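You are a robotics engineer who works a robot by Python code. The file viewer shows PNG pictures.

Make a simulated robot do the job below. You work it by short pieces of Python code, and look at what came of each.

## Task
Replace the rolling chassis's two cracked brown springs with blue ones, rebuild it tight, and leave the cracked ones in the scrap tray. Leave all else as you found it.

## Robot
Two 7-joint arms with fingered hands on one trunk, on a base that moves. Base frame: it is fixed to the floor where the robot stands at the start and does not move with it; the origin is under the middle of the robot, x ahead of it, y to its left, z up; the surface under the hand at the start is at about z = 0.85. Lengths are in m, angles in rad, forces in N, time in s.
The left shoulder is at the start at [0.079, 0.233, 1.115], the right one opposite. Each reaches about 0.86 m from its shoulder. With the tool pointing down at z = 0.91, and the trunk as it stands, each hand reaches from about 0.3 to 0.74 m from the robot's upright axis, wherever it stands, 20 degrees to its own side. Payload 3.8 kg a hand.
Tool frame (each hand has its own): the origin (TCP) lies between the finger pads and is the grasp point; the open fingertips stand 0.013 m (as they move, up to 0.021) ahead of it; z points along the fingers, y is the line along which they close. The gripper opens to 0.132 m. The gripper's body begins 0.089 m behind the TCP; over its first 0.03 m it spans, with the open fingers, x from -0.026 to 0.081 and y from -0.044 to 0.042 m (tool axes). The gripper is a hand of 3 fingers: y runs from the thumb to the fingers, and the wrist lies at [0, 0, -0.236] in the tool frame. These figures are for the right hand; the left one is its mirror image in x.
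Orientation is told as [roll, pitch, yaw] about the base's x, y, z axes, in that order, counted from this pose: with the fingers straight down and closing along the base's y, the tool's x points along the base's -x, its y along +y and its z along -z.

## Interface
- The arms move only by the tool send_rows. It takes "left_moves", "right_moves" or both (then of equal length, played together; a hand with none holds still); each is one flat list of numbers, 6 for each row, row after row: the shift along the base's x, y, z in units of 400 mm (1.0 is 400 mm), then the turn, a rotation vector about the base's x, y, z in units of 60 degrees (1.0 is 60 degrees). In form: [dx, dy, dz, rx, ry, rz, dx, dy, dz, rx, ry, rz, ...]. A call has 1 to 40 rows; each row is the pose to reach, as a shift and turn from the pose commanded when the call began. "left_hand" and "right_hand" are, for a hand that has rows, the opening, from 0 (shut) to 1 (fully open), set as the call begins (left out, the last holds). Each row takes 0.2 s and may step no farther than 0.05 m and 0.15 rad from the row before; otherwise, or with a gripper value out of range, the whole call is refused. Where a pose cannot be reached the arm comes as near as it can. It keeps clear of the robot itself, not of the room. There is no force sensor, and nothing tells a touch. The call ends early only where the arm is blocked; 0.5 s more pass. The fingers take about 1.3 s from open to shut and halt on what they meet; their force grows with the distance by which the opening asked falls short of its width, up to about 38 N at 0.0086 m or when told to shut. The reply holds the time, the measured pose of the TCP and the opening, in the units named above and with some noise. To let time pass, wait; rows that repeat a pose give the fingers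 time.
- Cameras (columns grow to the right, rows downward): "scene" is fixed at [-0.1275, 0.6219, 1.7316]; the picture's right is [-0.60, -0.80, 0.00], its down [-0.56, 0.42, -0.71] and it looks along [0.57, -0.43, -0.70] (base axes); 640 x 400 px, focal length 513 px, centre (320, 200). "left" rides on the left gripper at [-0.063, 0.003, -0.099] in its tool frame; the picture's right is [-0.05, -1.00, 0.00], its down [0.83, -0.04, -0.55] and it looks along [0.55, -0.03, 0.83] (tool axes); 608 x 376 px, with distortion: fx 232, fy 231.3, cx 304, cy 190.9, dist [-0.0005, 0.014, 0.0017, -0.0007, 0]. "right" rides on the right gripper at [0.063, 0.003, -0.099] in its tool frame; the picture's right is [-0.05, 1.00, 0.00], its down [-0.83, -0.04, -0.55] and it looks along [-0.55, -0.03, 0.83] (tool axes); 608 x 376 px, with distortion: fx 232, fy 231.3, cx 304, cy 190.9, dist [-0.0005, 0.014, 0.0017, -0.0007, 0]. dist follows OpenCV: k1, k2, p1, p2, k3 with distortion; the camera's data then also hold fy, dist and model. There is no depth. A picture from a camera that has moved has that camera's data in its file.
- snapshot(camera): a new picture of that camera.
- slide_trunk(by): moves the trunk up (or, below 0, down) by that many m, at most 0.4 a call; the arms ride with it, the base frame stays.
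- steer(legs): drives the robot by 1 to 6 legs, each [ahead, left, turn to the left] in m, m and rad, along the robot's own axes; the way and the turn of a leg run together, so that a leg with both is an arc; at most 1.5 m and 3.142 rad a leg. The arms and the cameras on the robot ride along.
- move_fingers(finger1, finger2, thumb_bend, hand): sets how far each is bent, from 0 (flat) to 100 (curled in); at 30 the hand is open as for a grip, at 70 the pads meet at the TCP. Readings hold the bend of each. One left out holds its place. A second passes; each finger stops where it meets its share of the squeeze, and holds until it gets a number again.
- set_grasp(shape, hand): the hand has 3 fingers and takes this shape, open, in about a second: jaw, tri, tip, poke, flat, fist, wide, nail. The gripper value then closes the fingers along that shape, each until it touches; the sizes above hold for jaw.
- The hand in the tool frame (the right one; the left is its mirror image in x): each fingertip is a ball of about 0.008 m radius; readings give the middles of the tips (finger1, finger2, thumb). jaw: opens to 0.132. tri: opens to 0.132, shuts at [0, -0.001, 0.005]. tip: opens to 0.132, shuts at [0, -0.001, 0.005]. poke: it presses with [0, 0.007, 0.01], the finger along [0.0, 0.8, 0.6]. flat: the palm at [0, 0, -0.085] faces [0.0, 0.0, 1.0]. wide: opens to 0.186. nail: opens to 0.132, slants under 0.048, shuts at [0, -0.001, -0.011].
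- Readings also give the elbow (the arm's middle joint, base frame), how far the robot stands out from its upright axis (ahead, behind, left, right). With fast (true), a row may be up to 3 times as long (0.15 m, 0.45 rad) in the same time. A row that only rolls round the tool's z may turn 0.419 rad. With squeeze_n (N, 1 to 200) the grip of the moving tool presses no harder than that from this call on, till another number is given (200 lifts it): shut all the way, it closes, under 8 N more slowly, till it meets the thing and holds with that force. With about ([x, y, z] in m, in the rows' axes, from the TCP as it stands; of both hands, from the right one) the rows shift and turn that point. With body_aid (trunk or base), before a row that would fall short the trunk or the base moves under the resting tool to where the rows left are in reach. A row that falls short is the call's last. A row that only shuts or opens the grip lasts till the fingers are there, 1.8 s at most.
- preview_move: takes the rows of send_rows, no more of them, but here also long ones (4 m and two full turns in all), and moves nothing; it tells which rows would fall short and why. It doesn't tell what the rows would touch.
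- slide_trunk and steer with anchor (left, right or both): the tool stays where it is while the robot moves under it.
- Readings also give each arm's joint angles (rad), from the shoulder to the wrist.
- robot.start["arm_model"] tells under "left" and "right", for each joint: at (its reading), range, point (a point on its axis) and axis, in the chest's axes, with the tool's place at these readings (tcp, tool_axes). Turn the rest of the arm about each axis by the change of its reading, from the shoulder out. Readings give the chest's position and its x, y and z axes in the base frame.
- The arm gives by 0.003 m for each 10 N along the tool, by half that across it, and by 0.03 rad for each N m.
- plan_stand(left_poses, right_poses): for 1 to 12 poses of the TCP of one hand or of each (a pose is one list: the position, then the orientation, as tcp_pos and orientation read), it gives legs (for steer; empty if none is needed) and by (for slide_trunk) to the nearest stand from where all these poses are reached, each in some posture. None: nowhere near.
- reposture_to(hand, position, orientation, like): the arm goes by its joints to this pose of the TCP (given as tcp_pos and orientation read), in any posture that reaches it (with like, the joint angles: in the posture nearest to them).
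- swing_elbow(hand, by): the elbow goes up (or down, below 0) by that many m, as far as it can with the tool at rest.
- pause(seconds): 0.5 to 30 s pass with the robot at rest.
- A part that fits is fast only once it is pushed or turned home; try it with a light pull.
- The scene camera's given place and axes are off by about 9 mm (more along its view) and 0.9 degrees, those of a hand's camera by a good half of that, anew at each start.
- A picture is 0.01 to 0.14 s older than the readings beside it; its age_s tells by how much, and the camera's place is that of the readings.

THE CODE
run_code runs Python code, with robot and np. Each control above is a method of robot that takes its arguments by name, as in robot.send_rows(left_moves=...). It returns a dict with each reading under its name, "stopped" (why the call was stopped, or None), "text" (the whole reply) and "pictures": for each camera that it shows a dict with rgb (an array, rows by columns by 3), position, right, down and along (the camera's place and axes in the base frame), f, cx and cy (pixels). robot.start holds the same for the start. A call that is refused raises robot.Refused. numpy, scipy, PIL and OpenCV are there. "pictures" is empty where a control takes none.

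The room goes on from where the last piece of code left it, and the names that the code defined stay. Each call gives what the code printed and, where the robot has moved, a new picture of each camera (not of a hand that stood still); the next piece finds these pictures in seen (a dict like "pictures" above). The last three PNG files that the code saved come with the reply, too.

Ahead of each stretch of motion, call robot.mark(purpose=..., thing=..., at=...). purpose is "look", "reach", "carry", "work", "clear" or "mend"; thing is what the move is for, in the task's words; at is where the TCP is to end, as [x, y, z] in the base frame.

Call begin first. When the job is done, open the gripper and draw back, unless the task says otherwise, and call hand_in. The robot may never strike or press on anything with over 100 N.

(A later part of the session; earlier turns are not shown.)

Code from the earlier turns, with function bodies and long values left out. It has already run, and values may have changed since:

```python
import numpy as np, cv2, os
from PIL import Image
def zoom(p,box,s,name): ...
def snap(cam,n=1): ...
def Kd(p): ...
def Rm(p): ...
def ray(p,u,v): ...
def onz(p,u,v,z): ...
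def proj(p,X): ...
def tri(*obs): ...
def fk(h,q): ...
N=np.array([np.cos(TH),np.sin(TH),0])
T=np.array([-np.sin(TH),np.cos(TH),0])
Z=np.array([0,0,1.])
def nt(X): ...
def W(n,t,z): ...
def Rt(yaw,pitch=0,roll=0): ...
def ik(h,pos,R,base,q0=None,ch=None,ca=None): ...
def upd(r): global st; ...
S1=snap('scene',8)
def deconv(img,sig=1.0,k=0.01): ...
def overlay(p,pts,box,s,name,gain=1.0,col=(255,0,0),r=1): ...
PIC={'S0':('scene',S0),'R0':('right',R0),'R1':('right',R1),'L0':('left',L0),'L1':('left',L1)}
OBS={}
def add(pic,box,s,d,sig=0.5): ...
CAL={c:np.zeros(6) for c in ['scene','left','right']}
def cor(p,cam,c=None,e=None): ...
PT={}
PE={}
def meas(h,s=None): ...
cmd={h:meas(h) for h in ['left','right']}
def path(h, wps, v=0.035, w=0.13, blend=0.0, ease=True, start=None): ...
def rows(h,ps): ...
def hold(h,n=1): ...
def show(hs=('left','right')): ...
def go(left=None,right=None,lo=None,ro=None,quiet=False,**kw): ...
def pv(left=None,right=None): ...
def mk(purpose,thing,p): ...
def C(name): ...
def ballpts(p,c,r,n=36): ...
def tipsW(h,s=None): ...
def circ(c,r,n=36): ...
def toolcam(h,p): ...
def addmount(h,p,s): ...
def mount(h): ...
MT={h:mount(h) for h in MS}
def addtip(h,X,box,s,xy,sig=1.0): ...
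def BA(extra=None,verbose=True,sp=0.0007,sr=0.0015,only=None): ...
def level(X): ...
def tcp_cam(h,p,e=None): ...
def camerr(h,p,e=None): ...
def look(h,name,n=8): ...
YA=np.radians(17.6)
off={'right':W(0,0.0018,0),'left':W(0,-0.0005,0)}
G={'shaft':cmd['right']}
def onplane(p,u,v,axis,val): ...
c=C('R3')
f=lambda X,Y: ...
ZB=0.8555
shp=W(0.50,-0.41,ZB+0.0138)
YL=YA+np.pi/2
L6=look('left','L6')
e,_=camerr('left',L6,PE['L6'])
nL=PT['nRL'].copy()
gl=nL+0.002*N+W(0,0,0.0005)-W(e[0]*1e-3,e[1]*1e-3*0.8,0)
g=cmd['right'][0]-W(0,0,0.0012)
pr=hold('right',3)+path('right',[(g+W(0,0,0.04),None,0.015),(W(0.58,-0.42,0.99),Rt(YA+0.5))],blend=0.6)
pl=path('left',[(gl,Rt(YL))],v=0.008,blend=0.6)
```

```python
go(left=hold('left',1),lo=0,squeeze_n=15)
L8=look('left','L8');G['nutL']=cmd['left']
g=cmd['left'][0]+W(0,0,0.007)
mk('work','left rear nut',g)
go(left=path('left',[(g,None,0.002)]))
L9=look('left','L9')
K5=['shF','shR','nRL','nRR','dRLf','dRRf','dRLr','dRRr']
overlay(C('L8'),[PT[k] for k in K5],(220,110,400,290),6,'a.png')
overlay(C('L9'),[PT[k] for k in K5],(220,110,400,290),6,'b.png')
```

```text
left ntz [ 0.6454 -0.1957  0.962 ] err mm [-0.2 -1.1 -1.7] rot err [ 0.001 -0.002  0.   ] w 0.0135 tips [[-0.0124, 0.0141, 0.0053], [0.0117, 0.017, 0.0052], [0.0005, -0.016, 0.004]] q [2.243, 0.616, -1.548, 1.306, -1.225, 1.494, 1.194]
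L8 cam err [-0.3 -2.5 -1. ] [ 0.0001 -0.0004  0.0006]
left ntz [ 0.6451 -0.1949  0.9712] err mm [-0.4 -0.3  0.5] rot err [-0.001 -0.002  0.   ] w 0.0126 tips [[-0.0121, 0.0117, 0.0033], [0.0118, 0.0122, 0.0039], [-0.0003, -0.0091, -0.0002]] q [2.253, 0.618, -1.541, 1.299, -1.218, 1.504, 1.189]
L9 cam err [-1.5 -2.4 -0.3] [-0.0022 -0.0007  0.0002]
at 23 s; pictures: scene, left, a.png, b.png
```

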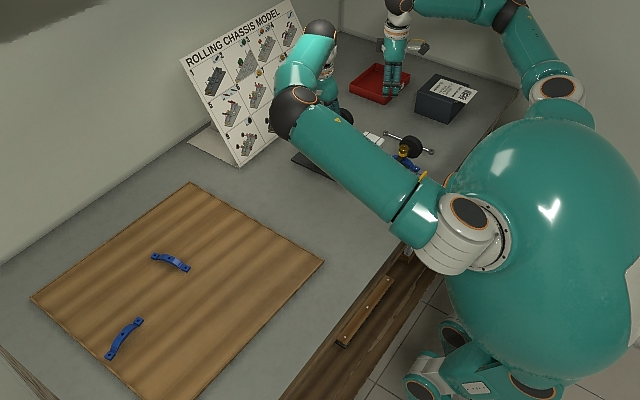

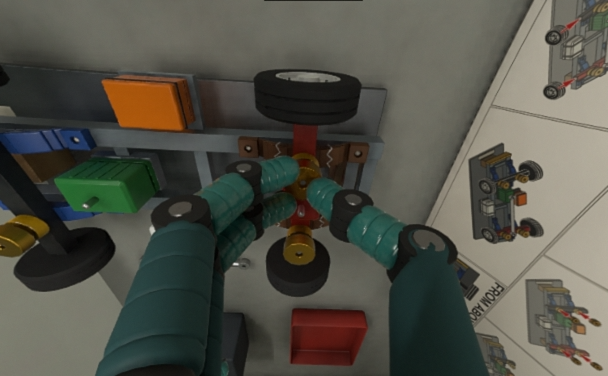

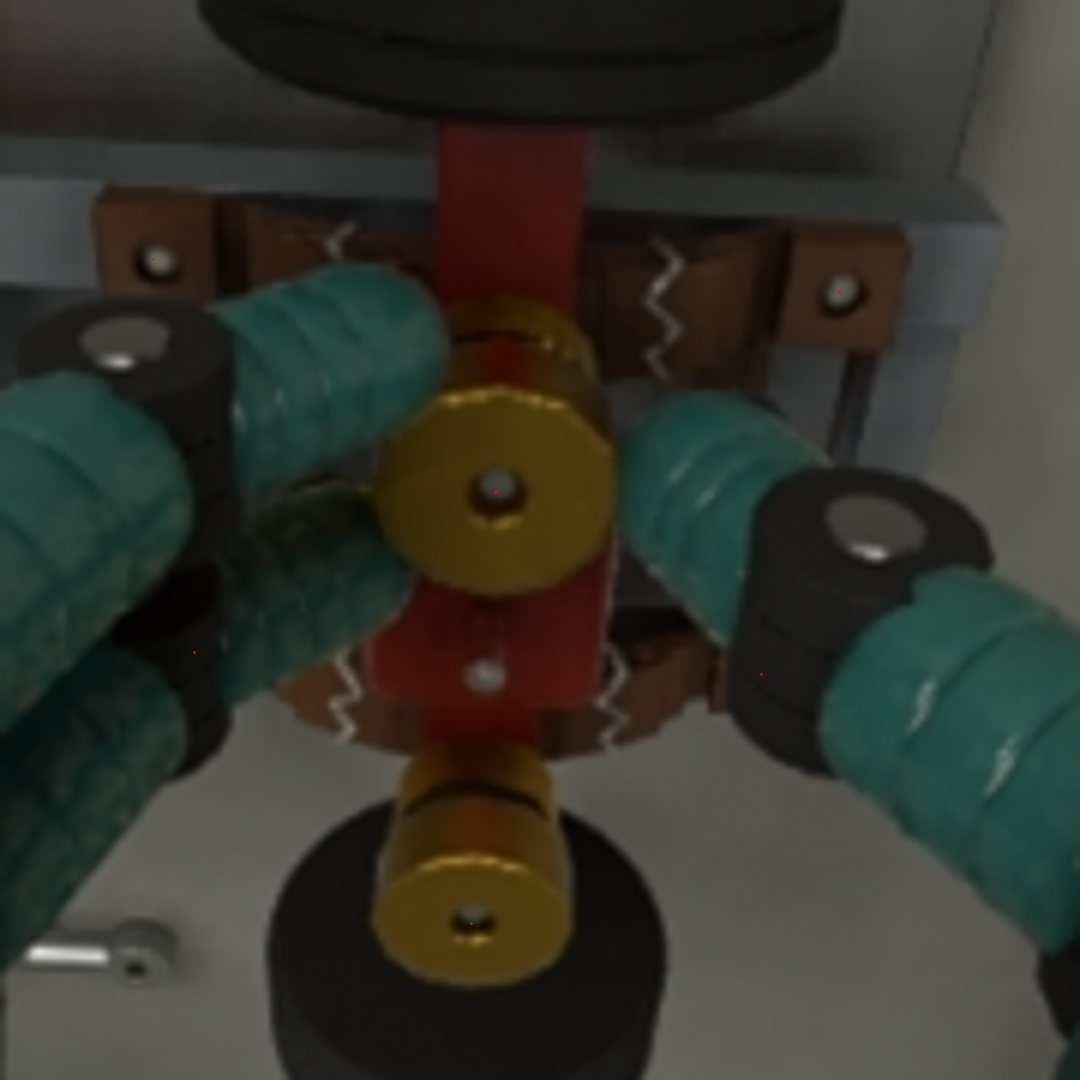

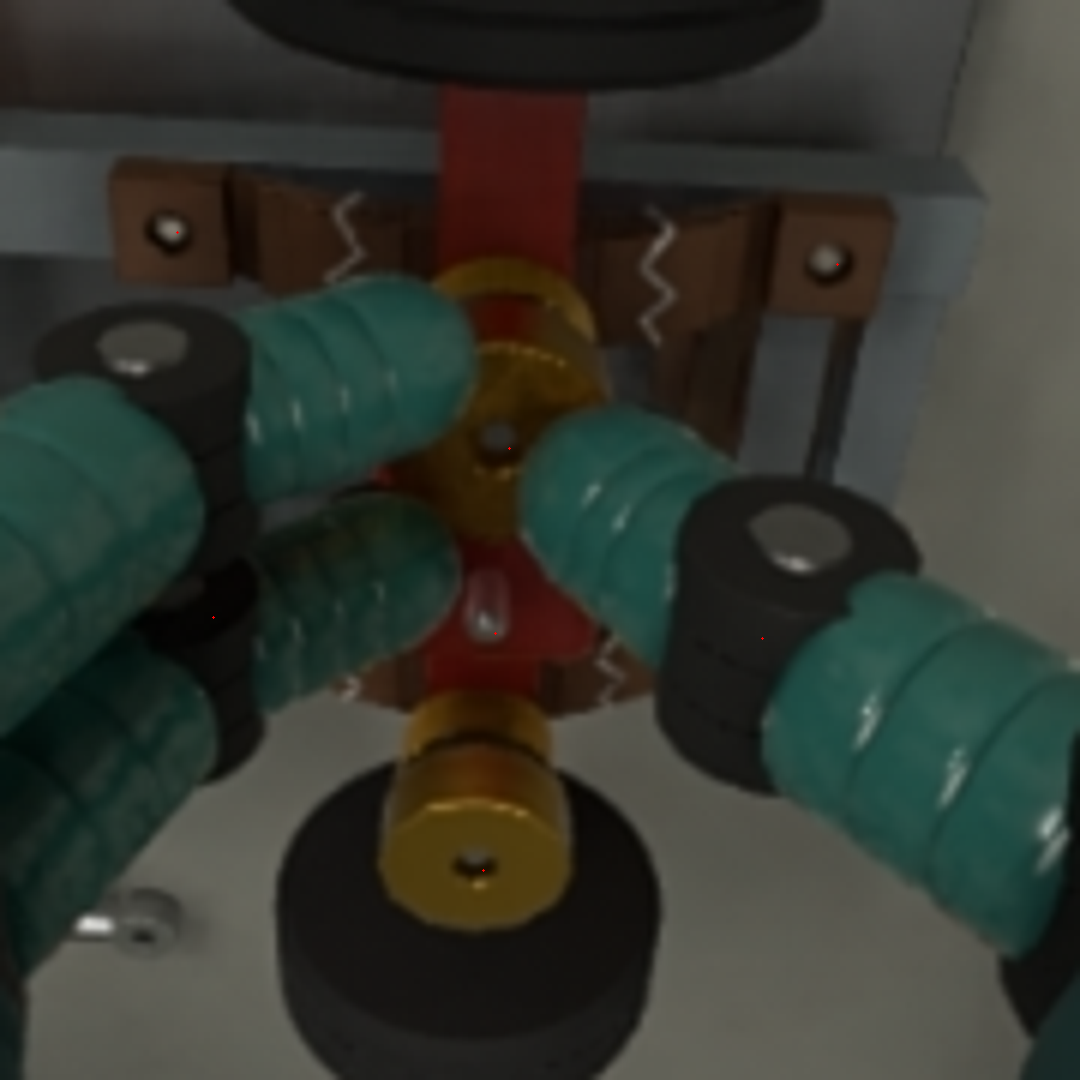

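```python
def toolplane(h,u,v,axis,val):
    o,d=ray(cor(MT[h],h),u,v);k=(val-o[axis])/d[axis];return o+k*d
for x in (-0.009,-0.011):
    print('thumb knuckle',toolplane('left',220+875/6,110+525/6,0,x),'finger knuckle',toolplane('left',220+125/6,110+340/6,0,x-0.012))
    print('edges',toolplane('left',220+992/6,110+555/6,0,x),toolplane('left',220+755/6,110+520/6,0,x))
    print('mid knuckle',toolplane('left',427,240,0,x-.002))
TC=-0.2269
def wheel(t,r,z=0.9365,n=0.6437):
    a=np.linspace(0,6.283,60);return np.array([W(n+r*np.cos(x),t,z+r*np.sin(x)) for x in a])
pts=np.concatenate([wheel(TC+s*d,0.029) for s in (1,-1) for d in (0.066,0.084)])
overlay(C('L7'),pts,(220,50,400,320),5,'a.png',1.8)
overlay(C('L5'),pts,(240,190,360,340),8,'b.png',1.8)
```

```text
thumb knuckle [-0.009  -0.0275 -0.0154] finger knuckle [-0.021   0.0298 -0.0127]
edges [-0.009  -0.0357 -0.0187] [-0.009  -0.0181 -0.0154]
mid knuckle [-0.011  -0.0434 -0.0433]
thumb knuckle [-0.011  -0.0265 -0.0182] finger knuckle [-0.023   0.0288 -0.0163]
edges [-0.011  -0.0344 -0.0214] [-0.011  -0.0174 -0.0182]
mid knuckle [-0.013  -0.0418 -0.0453]
at 23 s; pictures: a.png, b.png
```

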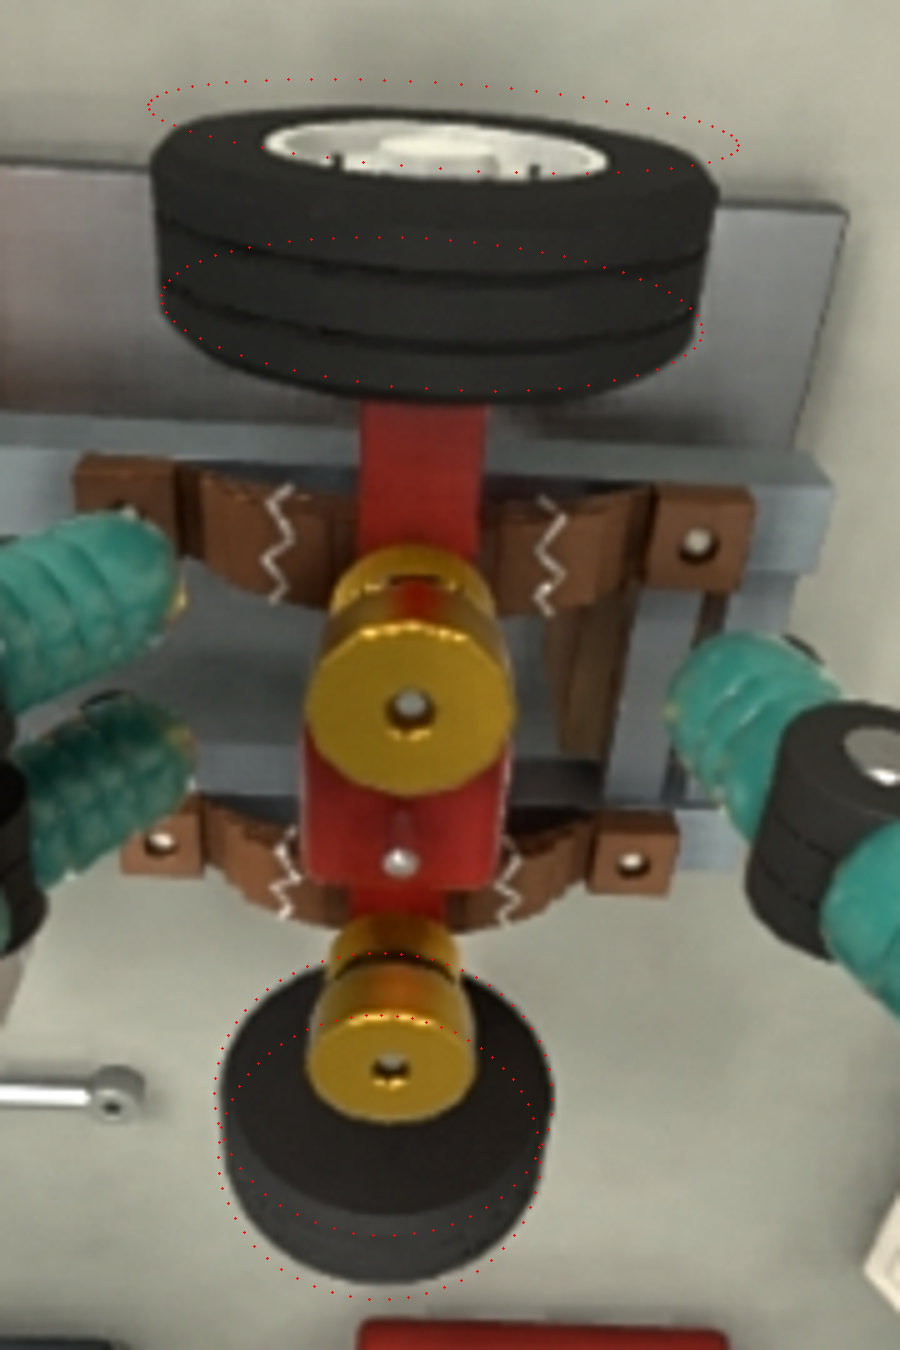

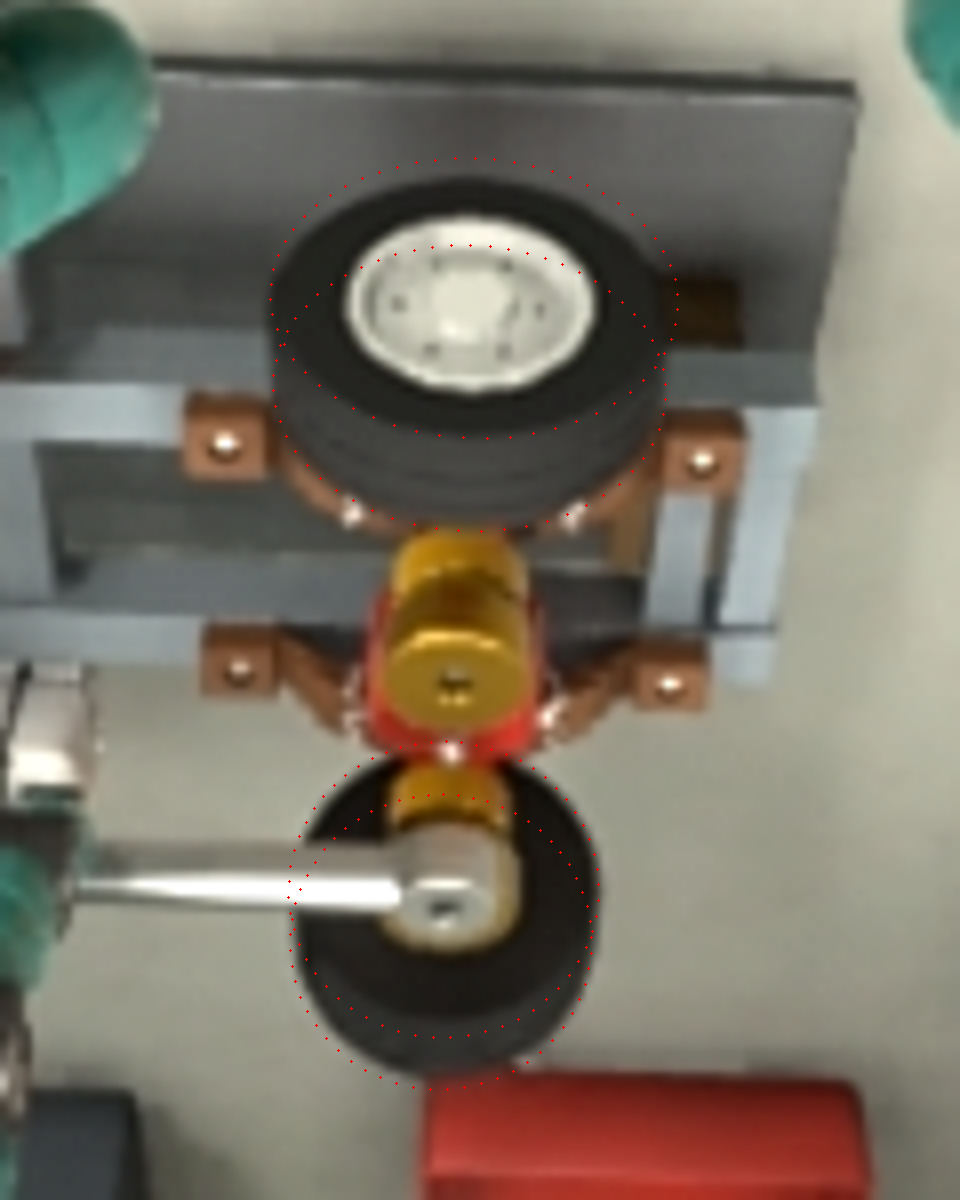

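```python
axL=G['nutL'][0]-0.002*N+W(0.0002,0.0003,0.0005)
mk('reach','left rear nut',axL)
go(left=[(axL+W(0,0,0.0065),Rt(YL))]*2+path('left',[(axL,Rt(YL),0.004)],start=(axL+W(0,0,0.0065),Rt(YL))),lo=0.25,quiet=True)
go(left=hold('left',1),lo=0,squeeze_n=22)
L10=look('left','L10')
def spin(h,y0,y1,dz=0,w=0.3,p=None):
    p=cmd[h][0] if p is None else p;n=int(np.ceil(abs(y1-y0)/w))
    return [(p+Z*dz*i/n,Rt(y0+(y1-y0)*i/n)) for i in range(1,n+1)]
mk('work','left rear nut',axL)
go(left=spin('left',YL,YL+0.3,w=0.1)+spin('left',YL+0.3,YL+np.pi/2,w=0.22))
L11=look('left','L11')
overlay(C('L10'),[PT[k] for k in K5],(220,110,400,290),6,'a.png',1.4)
overlay(C('L11'),[PT[k] for k in K5],(220,110,400,290),6,'b.png',1.4)
```

```text
left ntz [ 0.6449 -0.194   0.9639] err mm [ 1.1  0.3 -0.3] rot err [ 0.001 -0.002  0.   ] w 0.0143 tips [[-0.0127, 0.0138, 0.0056], [0.0123, 0.0168, 0.005], [0.0, -0.0181, 0.0056]] q [2.244, 0.62, -1.546, 1.309, -1.225, 1.496, 1.196]
L10 cam err [ 0.9 -0.9 -0.3] [ 0.0009 -0.0012  0.0011]
left ntz [ 0.6393 -0.1925  0.9629] err mm [-4.4  1.8 -1.3] rot err [ 0.003  0.011 -0.003] w 0.0111 tips [[-0.012, -0.0023, -0.0001], [0.0112, 0.0194, 0.0062], [0.0005, -0.0121, 0.0025]] q [2.379, 0.62, -1.751, 1.323, -1.051, 1.384, 2.712]
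L11 cam err [-2.9 -0.1 -0.9] [ 0.0002  0.0106 -0.0022]
at 28 s; pictures: scene, left, a.png, b.png
```

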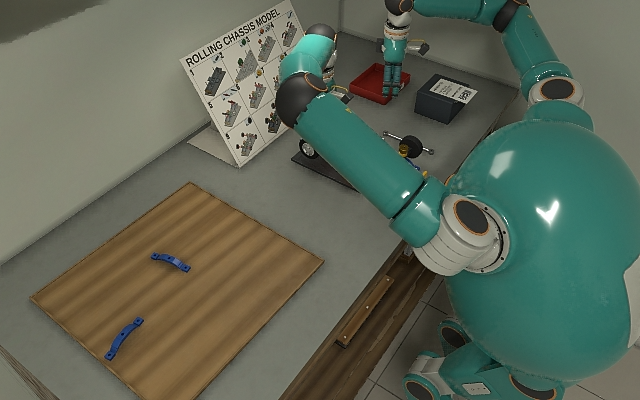

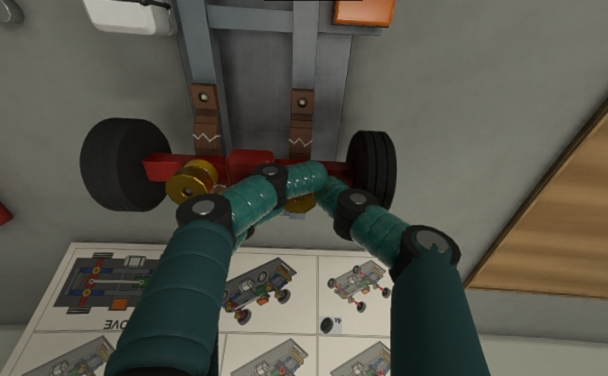

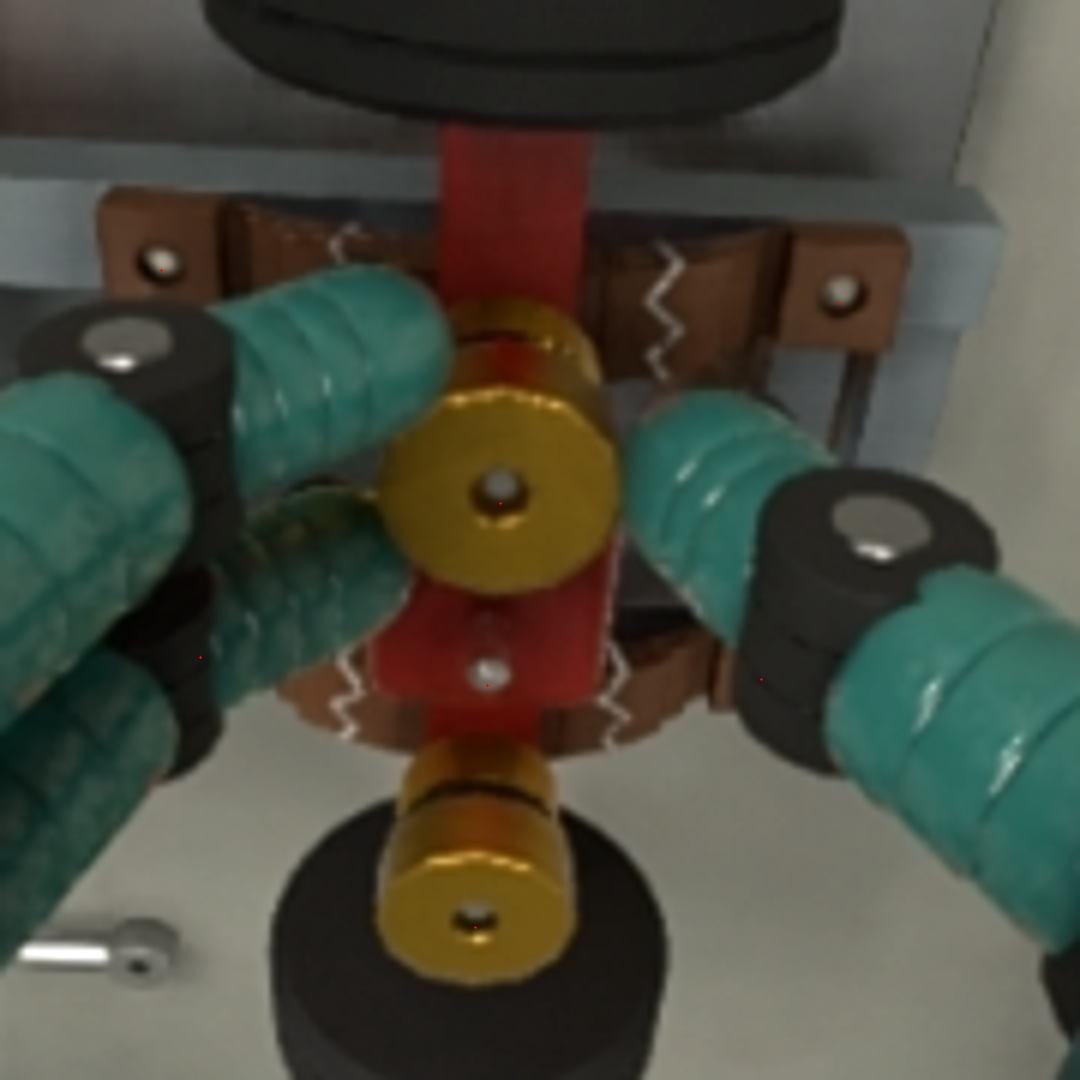

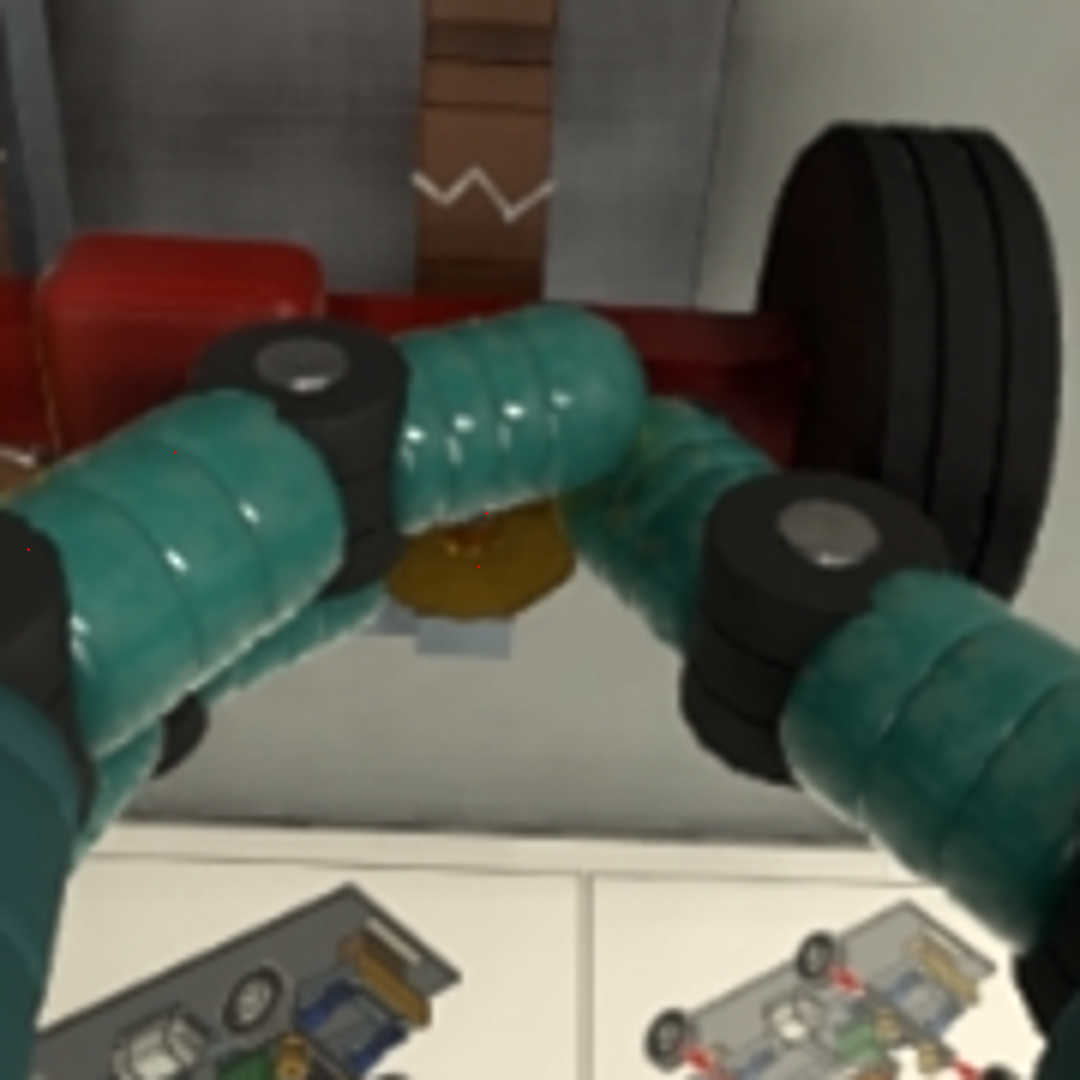

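```python
g=cmd['left'][0]+W(0,0,0.014)
mk('clear','left rear nut',g)
go(left=hold('left',2)+path('left',[(g,None,0.005)]),lo=0.2)
L12=look('left','L12',12)
overlay(C('L12'),[PT[k] for k in K5],(160,80,400,240),6,'a.png',1.4)
```

```text
left ntz [ 0.6435 -0.1965  0.9787] err mm [-0.3 -2.2  0.5] rot err [-0.001  0.002 -0.002] w 0.0264 tips [[-0.0124, 0.0225, 0.0048], [0.0121, 0.0211, 0.0045], [-0.0001, -0.0232, 0.0044]] q [2.398, 0.618, -1.74, 1.299, -1.042, 1.408, 2.704]
L12 cam err [ 0.9 -1.5 -0.6] [-0.003   0.0027  0.0025]
at 30 s; pictures: scene, left, a.png
```

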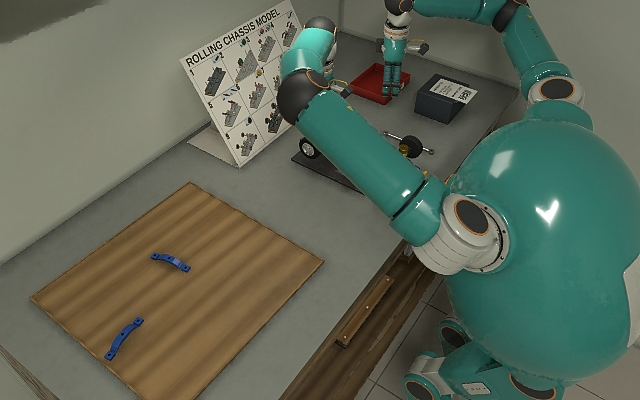

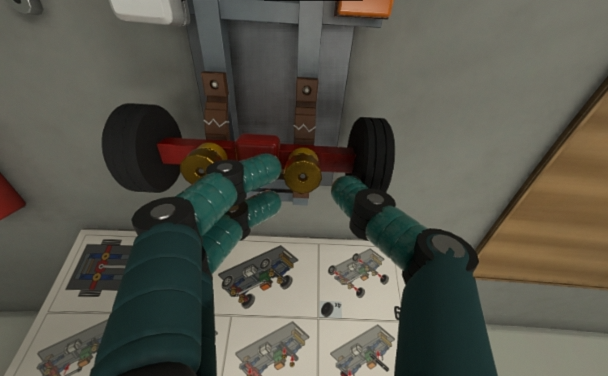

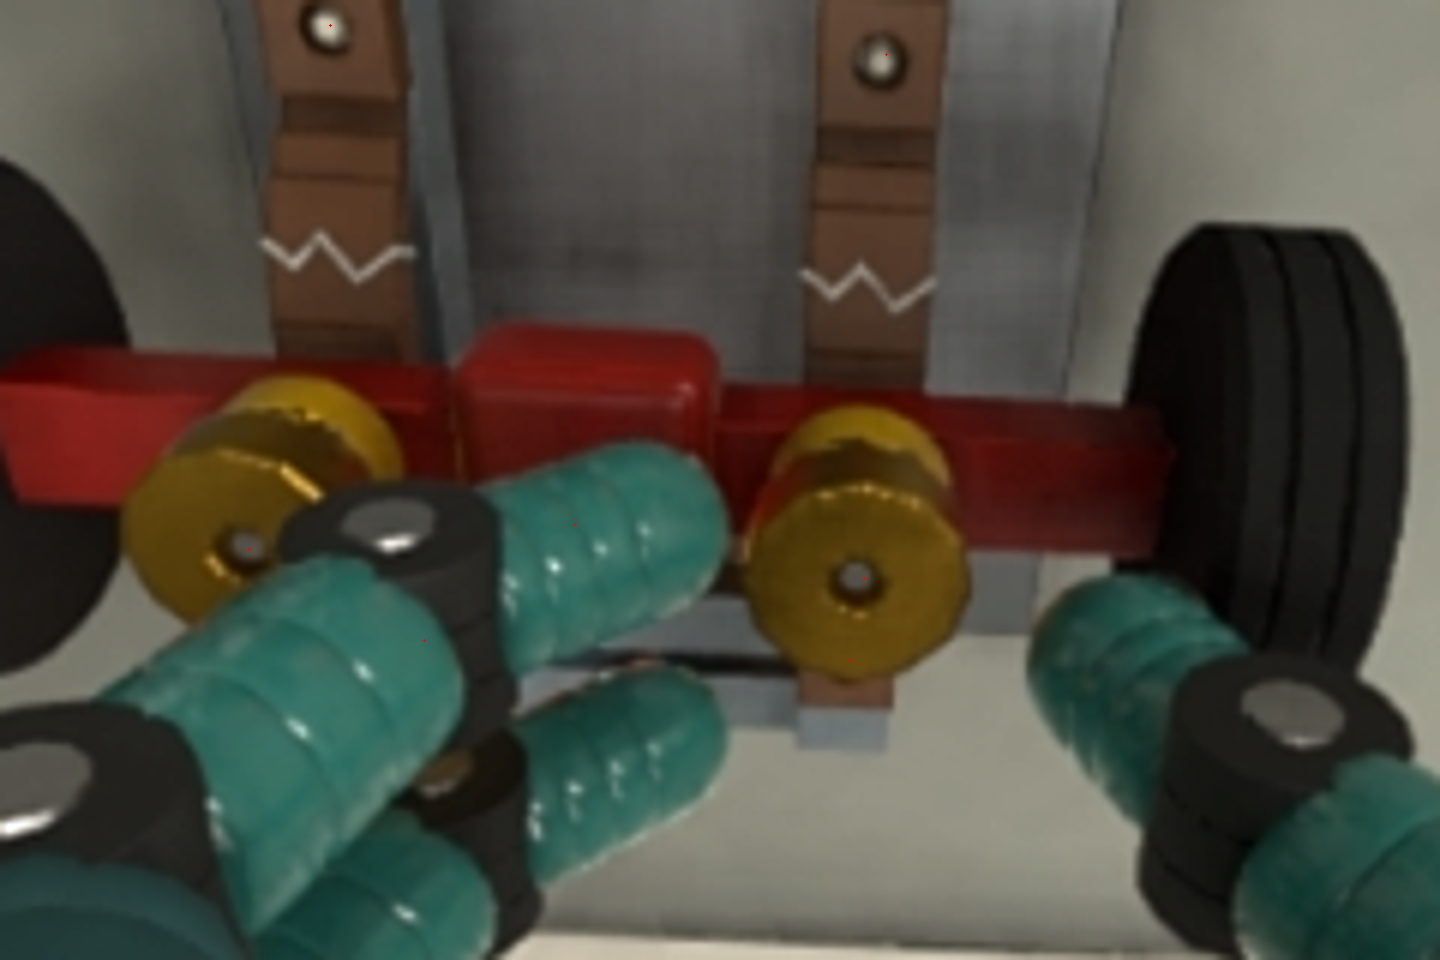

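```python
from scipy.ndimage import map_coordinates
def rect(p,c,half,n=600,gain=1.0,z=None):
    xs=np.linspace(-half,half,n);A,B=np.meshgrid(xs,xs)  # up = +n, left = +t
    X=np.array(c)+np.outer(-B.ravel(),N)+np.outer(-A.ravel(),T)
    if z is not None: X[:,2]=z
    uv=proj(p,X)-0.5
    im=np.stack([map_coordinates(p['rgb'][...,k].astype(float),[uv[:,1],uv[:,0]],order=3).reshape(n,n) for k in range(3)],-1)
    return np.clip(im*gain,0,255).astype(np.uint8)
add('L7',(190,70),6,dict(nRL=(673,730),nRR=(650,1162),dRLr=(1017,532),dRRf=(372,891),dRRr=(939,915),pRL=(1197,137),shR=(660,915)),0.4)
add('L12',(160,80),6,dict(nRR=(243,549),dRLf=(880,61),dRRf=(326,27)),0.3)
OBS[('L12','oRR')]=(337,15.5,1.0)
BA(level,False);print(CAL,PE['L12'])
print('nut top if on axis',onplane(C('L12'),160+858/6,80+582/6,0,nt(PT['nRL'])[0]),nt(PT['nRL']))
ims=[rect(C(k),PT['nRL'],0.016,500,1.8) for k in ('L6','L7','L12')]
ims2=[rect(C(k),PT['nRR'],0.016,500,1.8) for k in ('L6','L7','L12')]
Image.fromarray(np.vstack([np.hstack(ims),np.hstack(ims2)])).save('a.png')
```

```text
{'scene': array([ 0.0033,  0.0034, -0.    , -0.0031,  0.013 ,  0.0053]), 'left': array([-0.0002, -0.0042, -0.0085, -0.0085, -0.0091, -0.0018]), 'right': array([-0.0008, -0.0033,  0.0013, -0.004 ,  0.0059, -0.0053])} [-0.0005  0.0004  0.0004  0.      0.0003  0.0008]
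nut top if on axis [ 0.6437 -0.1968  0.9632] [ 0.6437 -0.1972  0.9629]
at 30 s; pictures: a.png
```

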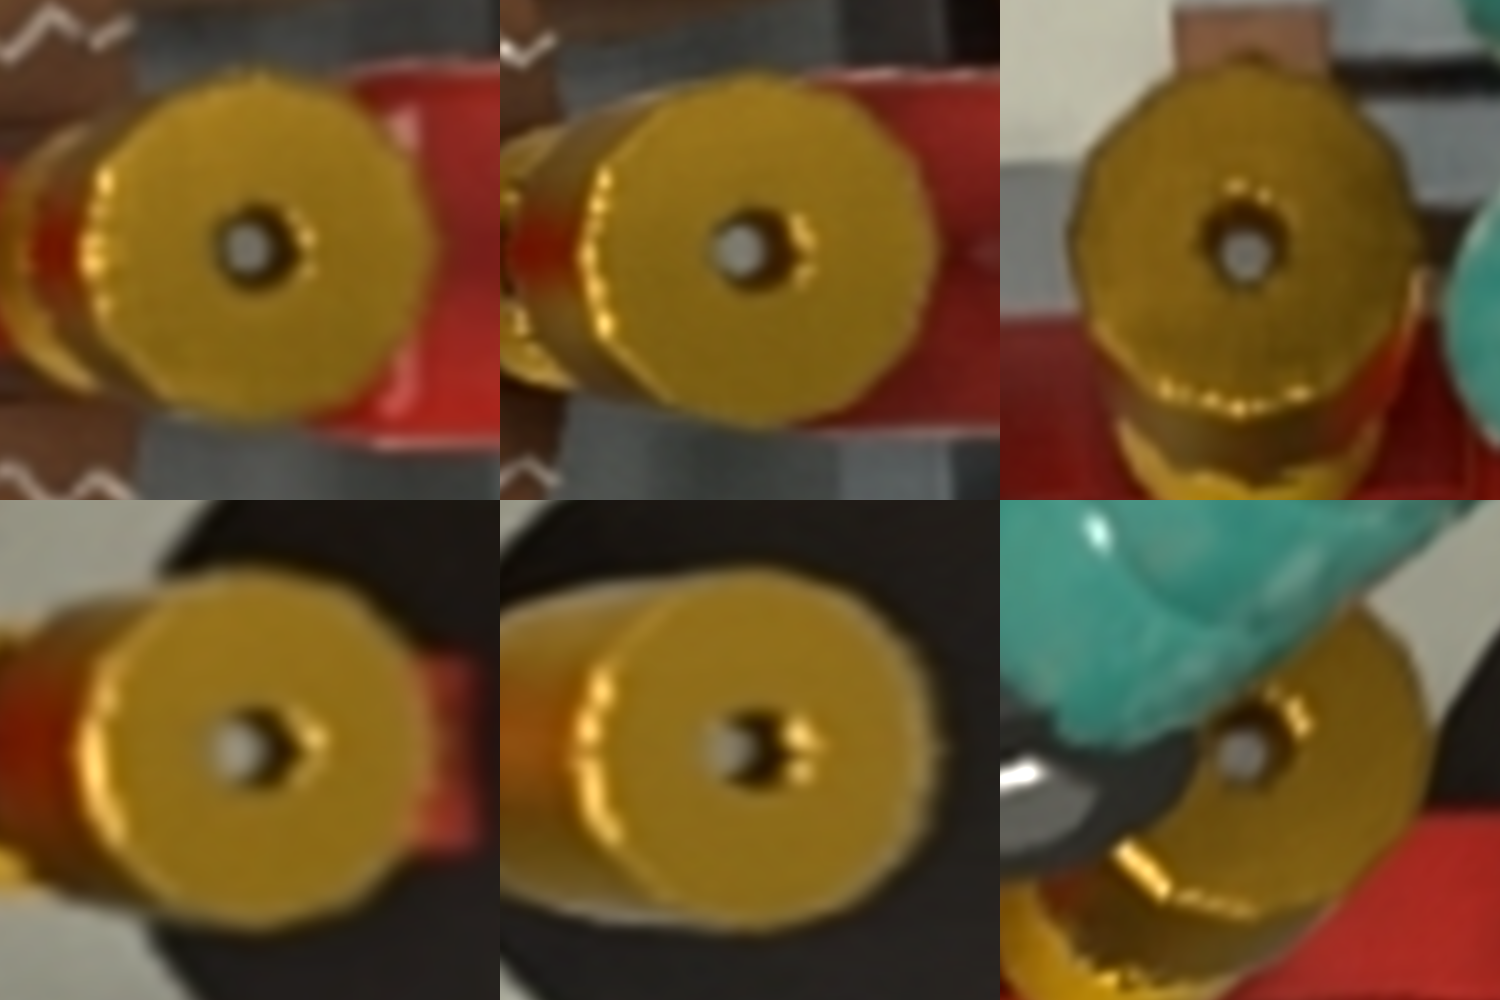

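```python
im=Image.fromarray(np.clip(L6['rgb']*1.4,0,255).astype(np.uint8)).crop((470,200,608,376)).resize((138*8,176*8),Image.LANCZOS).rotate(90,expand=True);im.save('a.png')
im=Image.fromarray(np.clip(L12['rgb']*1.4,0,255).astype(np.uint8)).crop((0,225,420,376)).resize((420*4,151*4),Image.LANCZOS).rotate(180);im.save('b.png')
S12=snap('scene',16);zoom(S12,(170,0,340,180),7,'c.png')
```

```text
at 30 s; pictures: a.png, b.png, c.png
```

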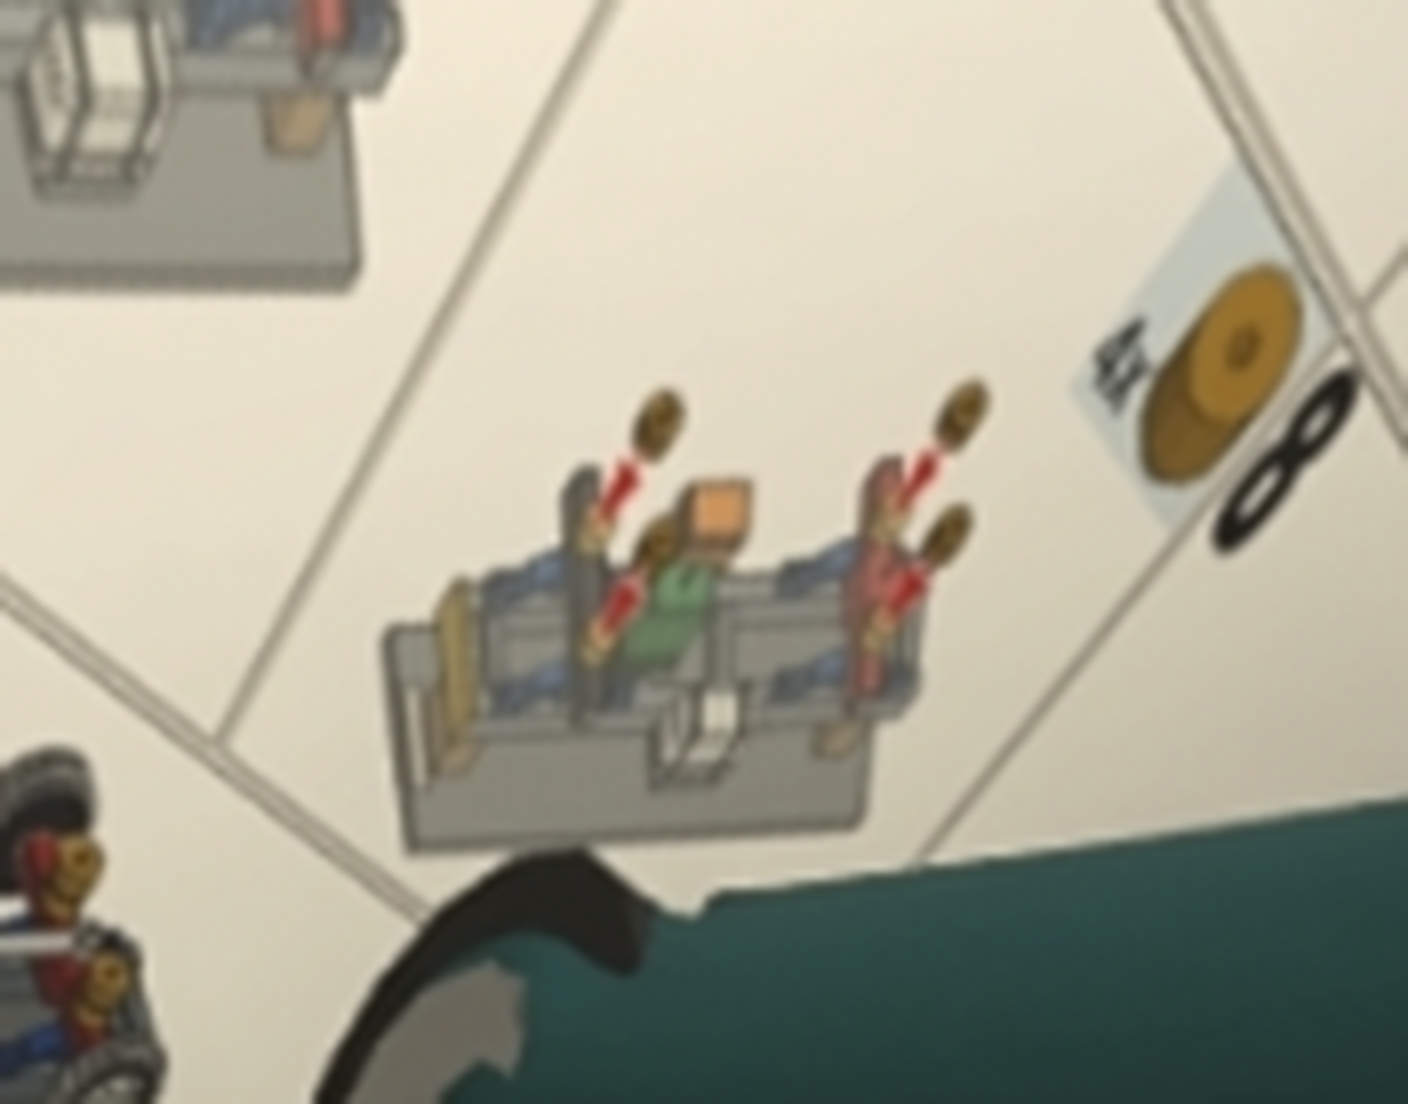

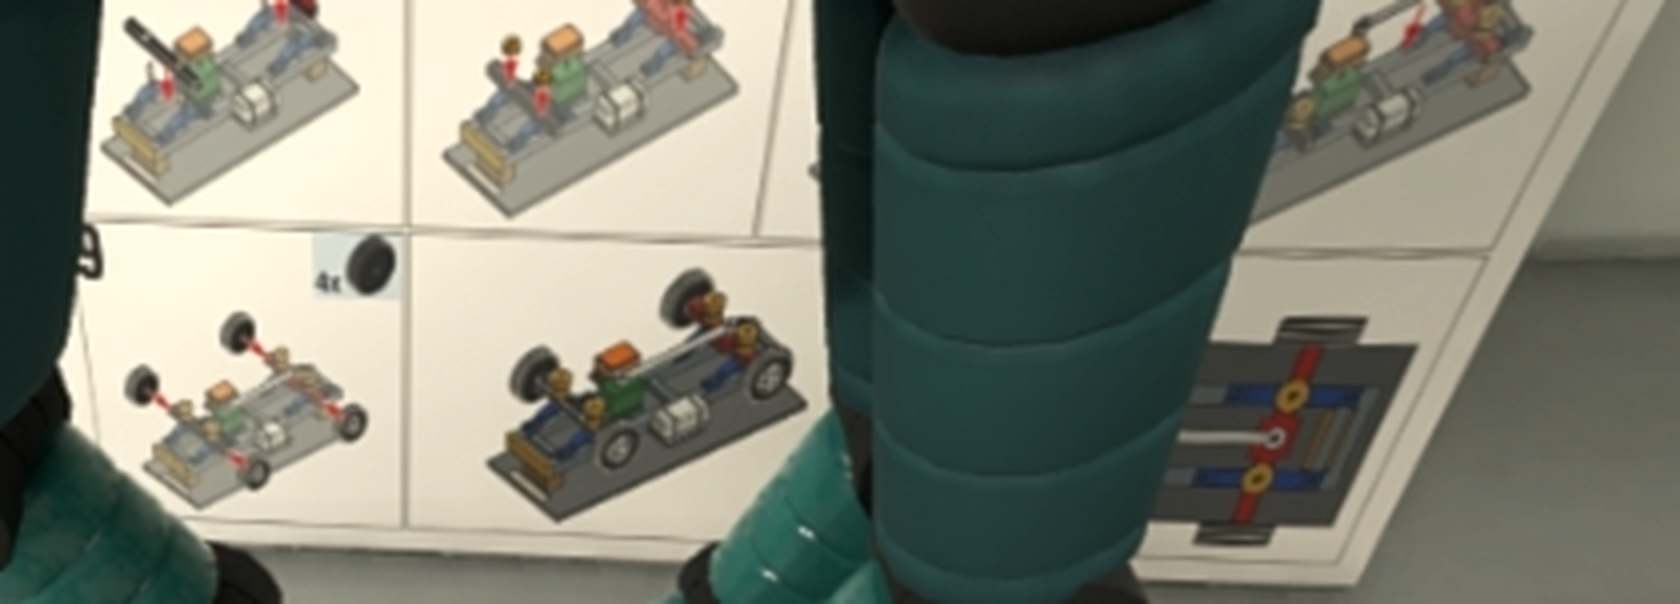

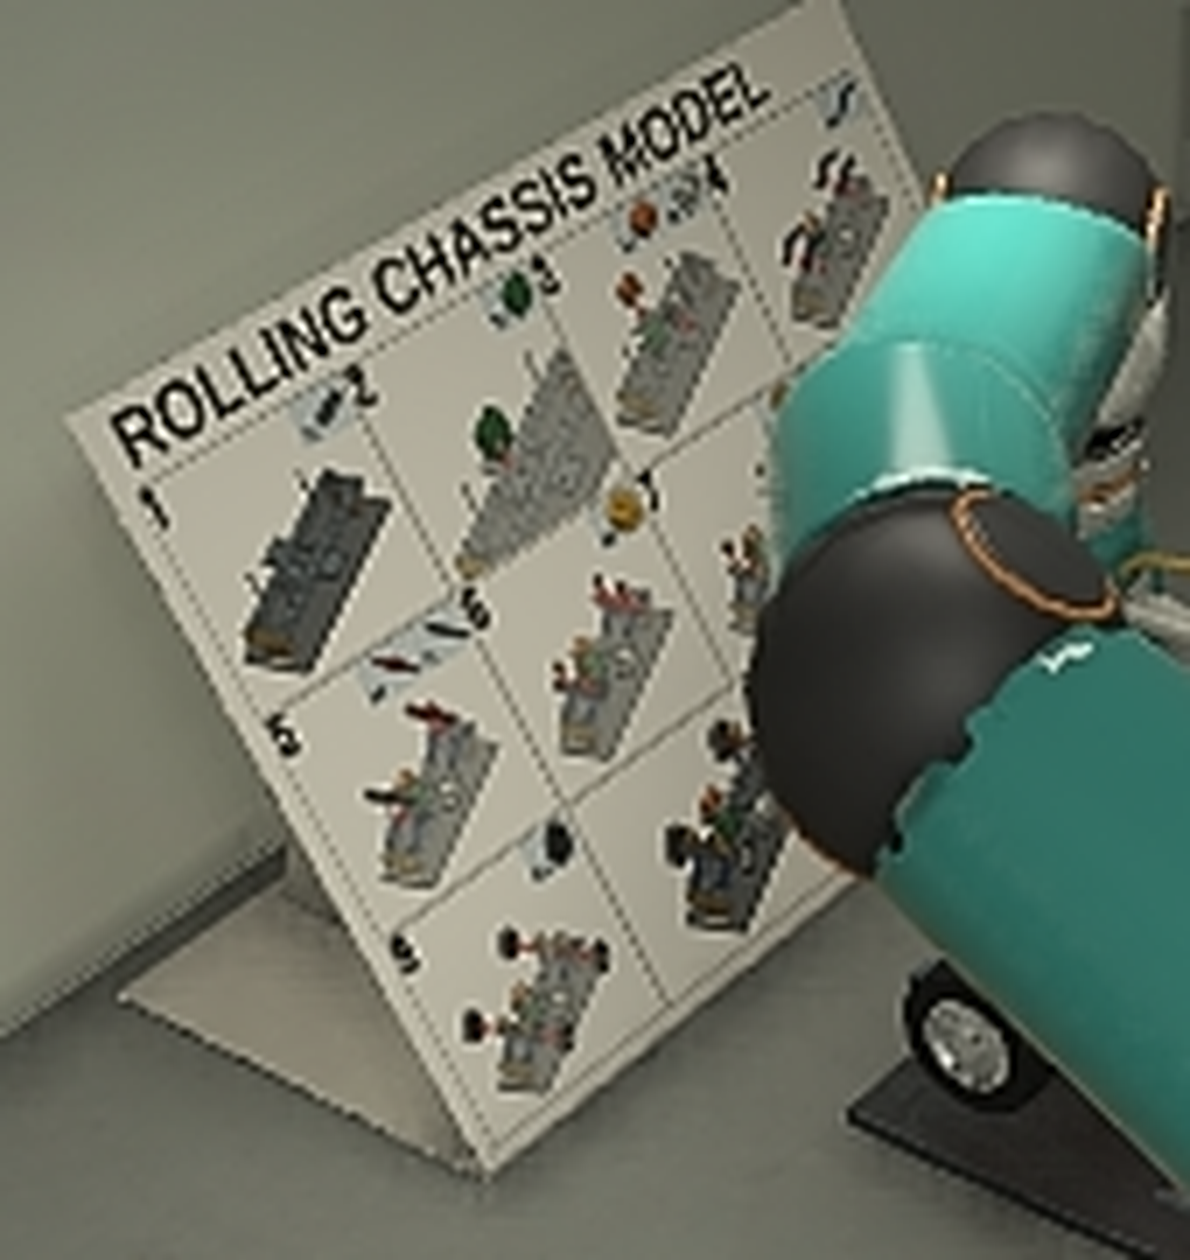

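```python
gl=G['nutL'][0]+W(0,0.0003,-0.004)
pl=path('left',[(gl+W(0,0,0.017),Rt(YL))],w=0.14)+path('left',[(gl,Rt(YL),0.006)],start=(gl+W(0,0,0.017),Rt(YL)))
mk('mend','left rear nut',gl)
go(left=pl,lo=0.24)
go(left=hold('left',1),lo=0,squeeze_n=38)
L13=look('left','L13');G['nutL']=cmd['left']
overlay(C('L13'),[PT[k] for k in K5],(220,110,400,290),6,'a.png',1.4)
```

```text
left ntz [ 0.6466 -0.1955  0.9596] err mm [ 1.1 -1.1 -0.1] rot err [0.002 0.004 0.   ] w 0.0301 tips [[-0.012, 0.023, 0.0042], [0.0113, 0.023, 0.0057], [-0.0001, -0.0254, 0.0046]] q [2.25, 0.614, -1.567, 1.3, -1.211, 1.482, 1.183]
left ntz [ 0.6464 -0.1943  0.9589] err mm [ 0.9  0.1 -0.8] rot err [0.003 0.004 0.002] w 0.0119 tips [[-0.012, 0.0106, 0.0049], [0.0121, 0.017, 0.0052], [0.0009, -0.0135, 0.0043]] q [2.248, 0.614, -1.569, 1.3, -1.211, 1.484, 1.185]
L13 cam err [ 0.4 -1.3 -1.2] [0.002  0.0046 0.004 ]
at 35 s; pictures: scene, left, a.png
```

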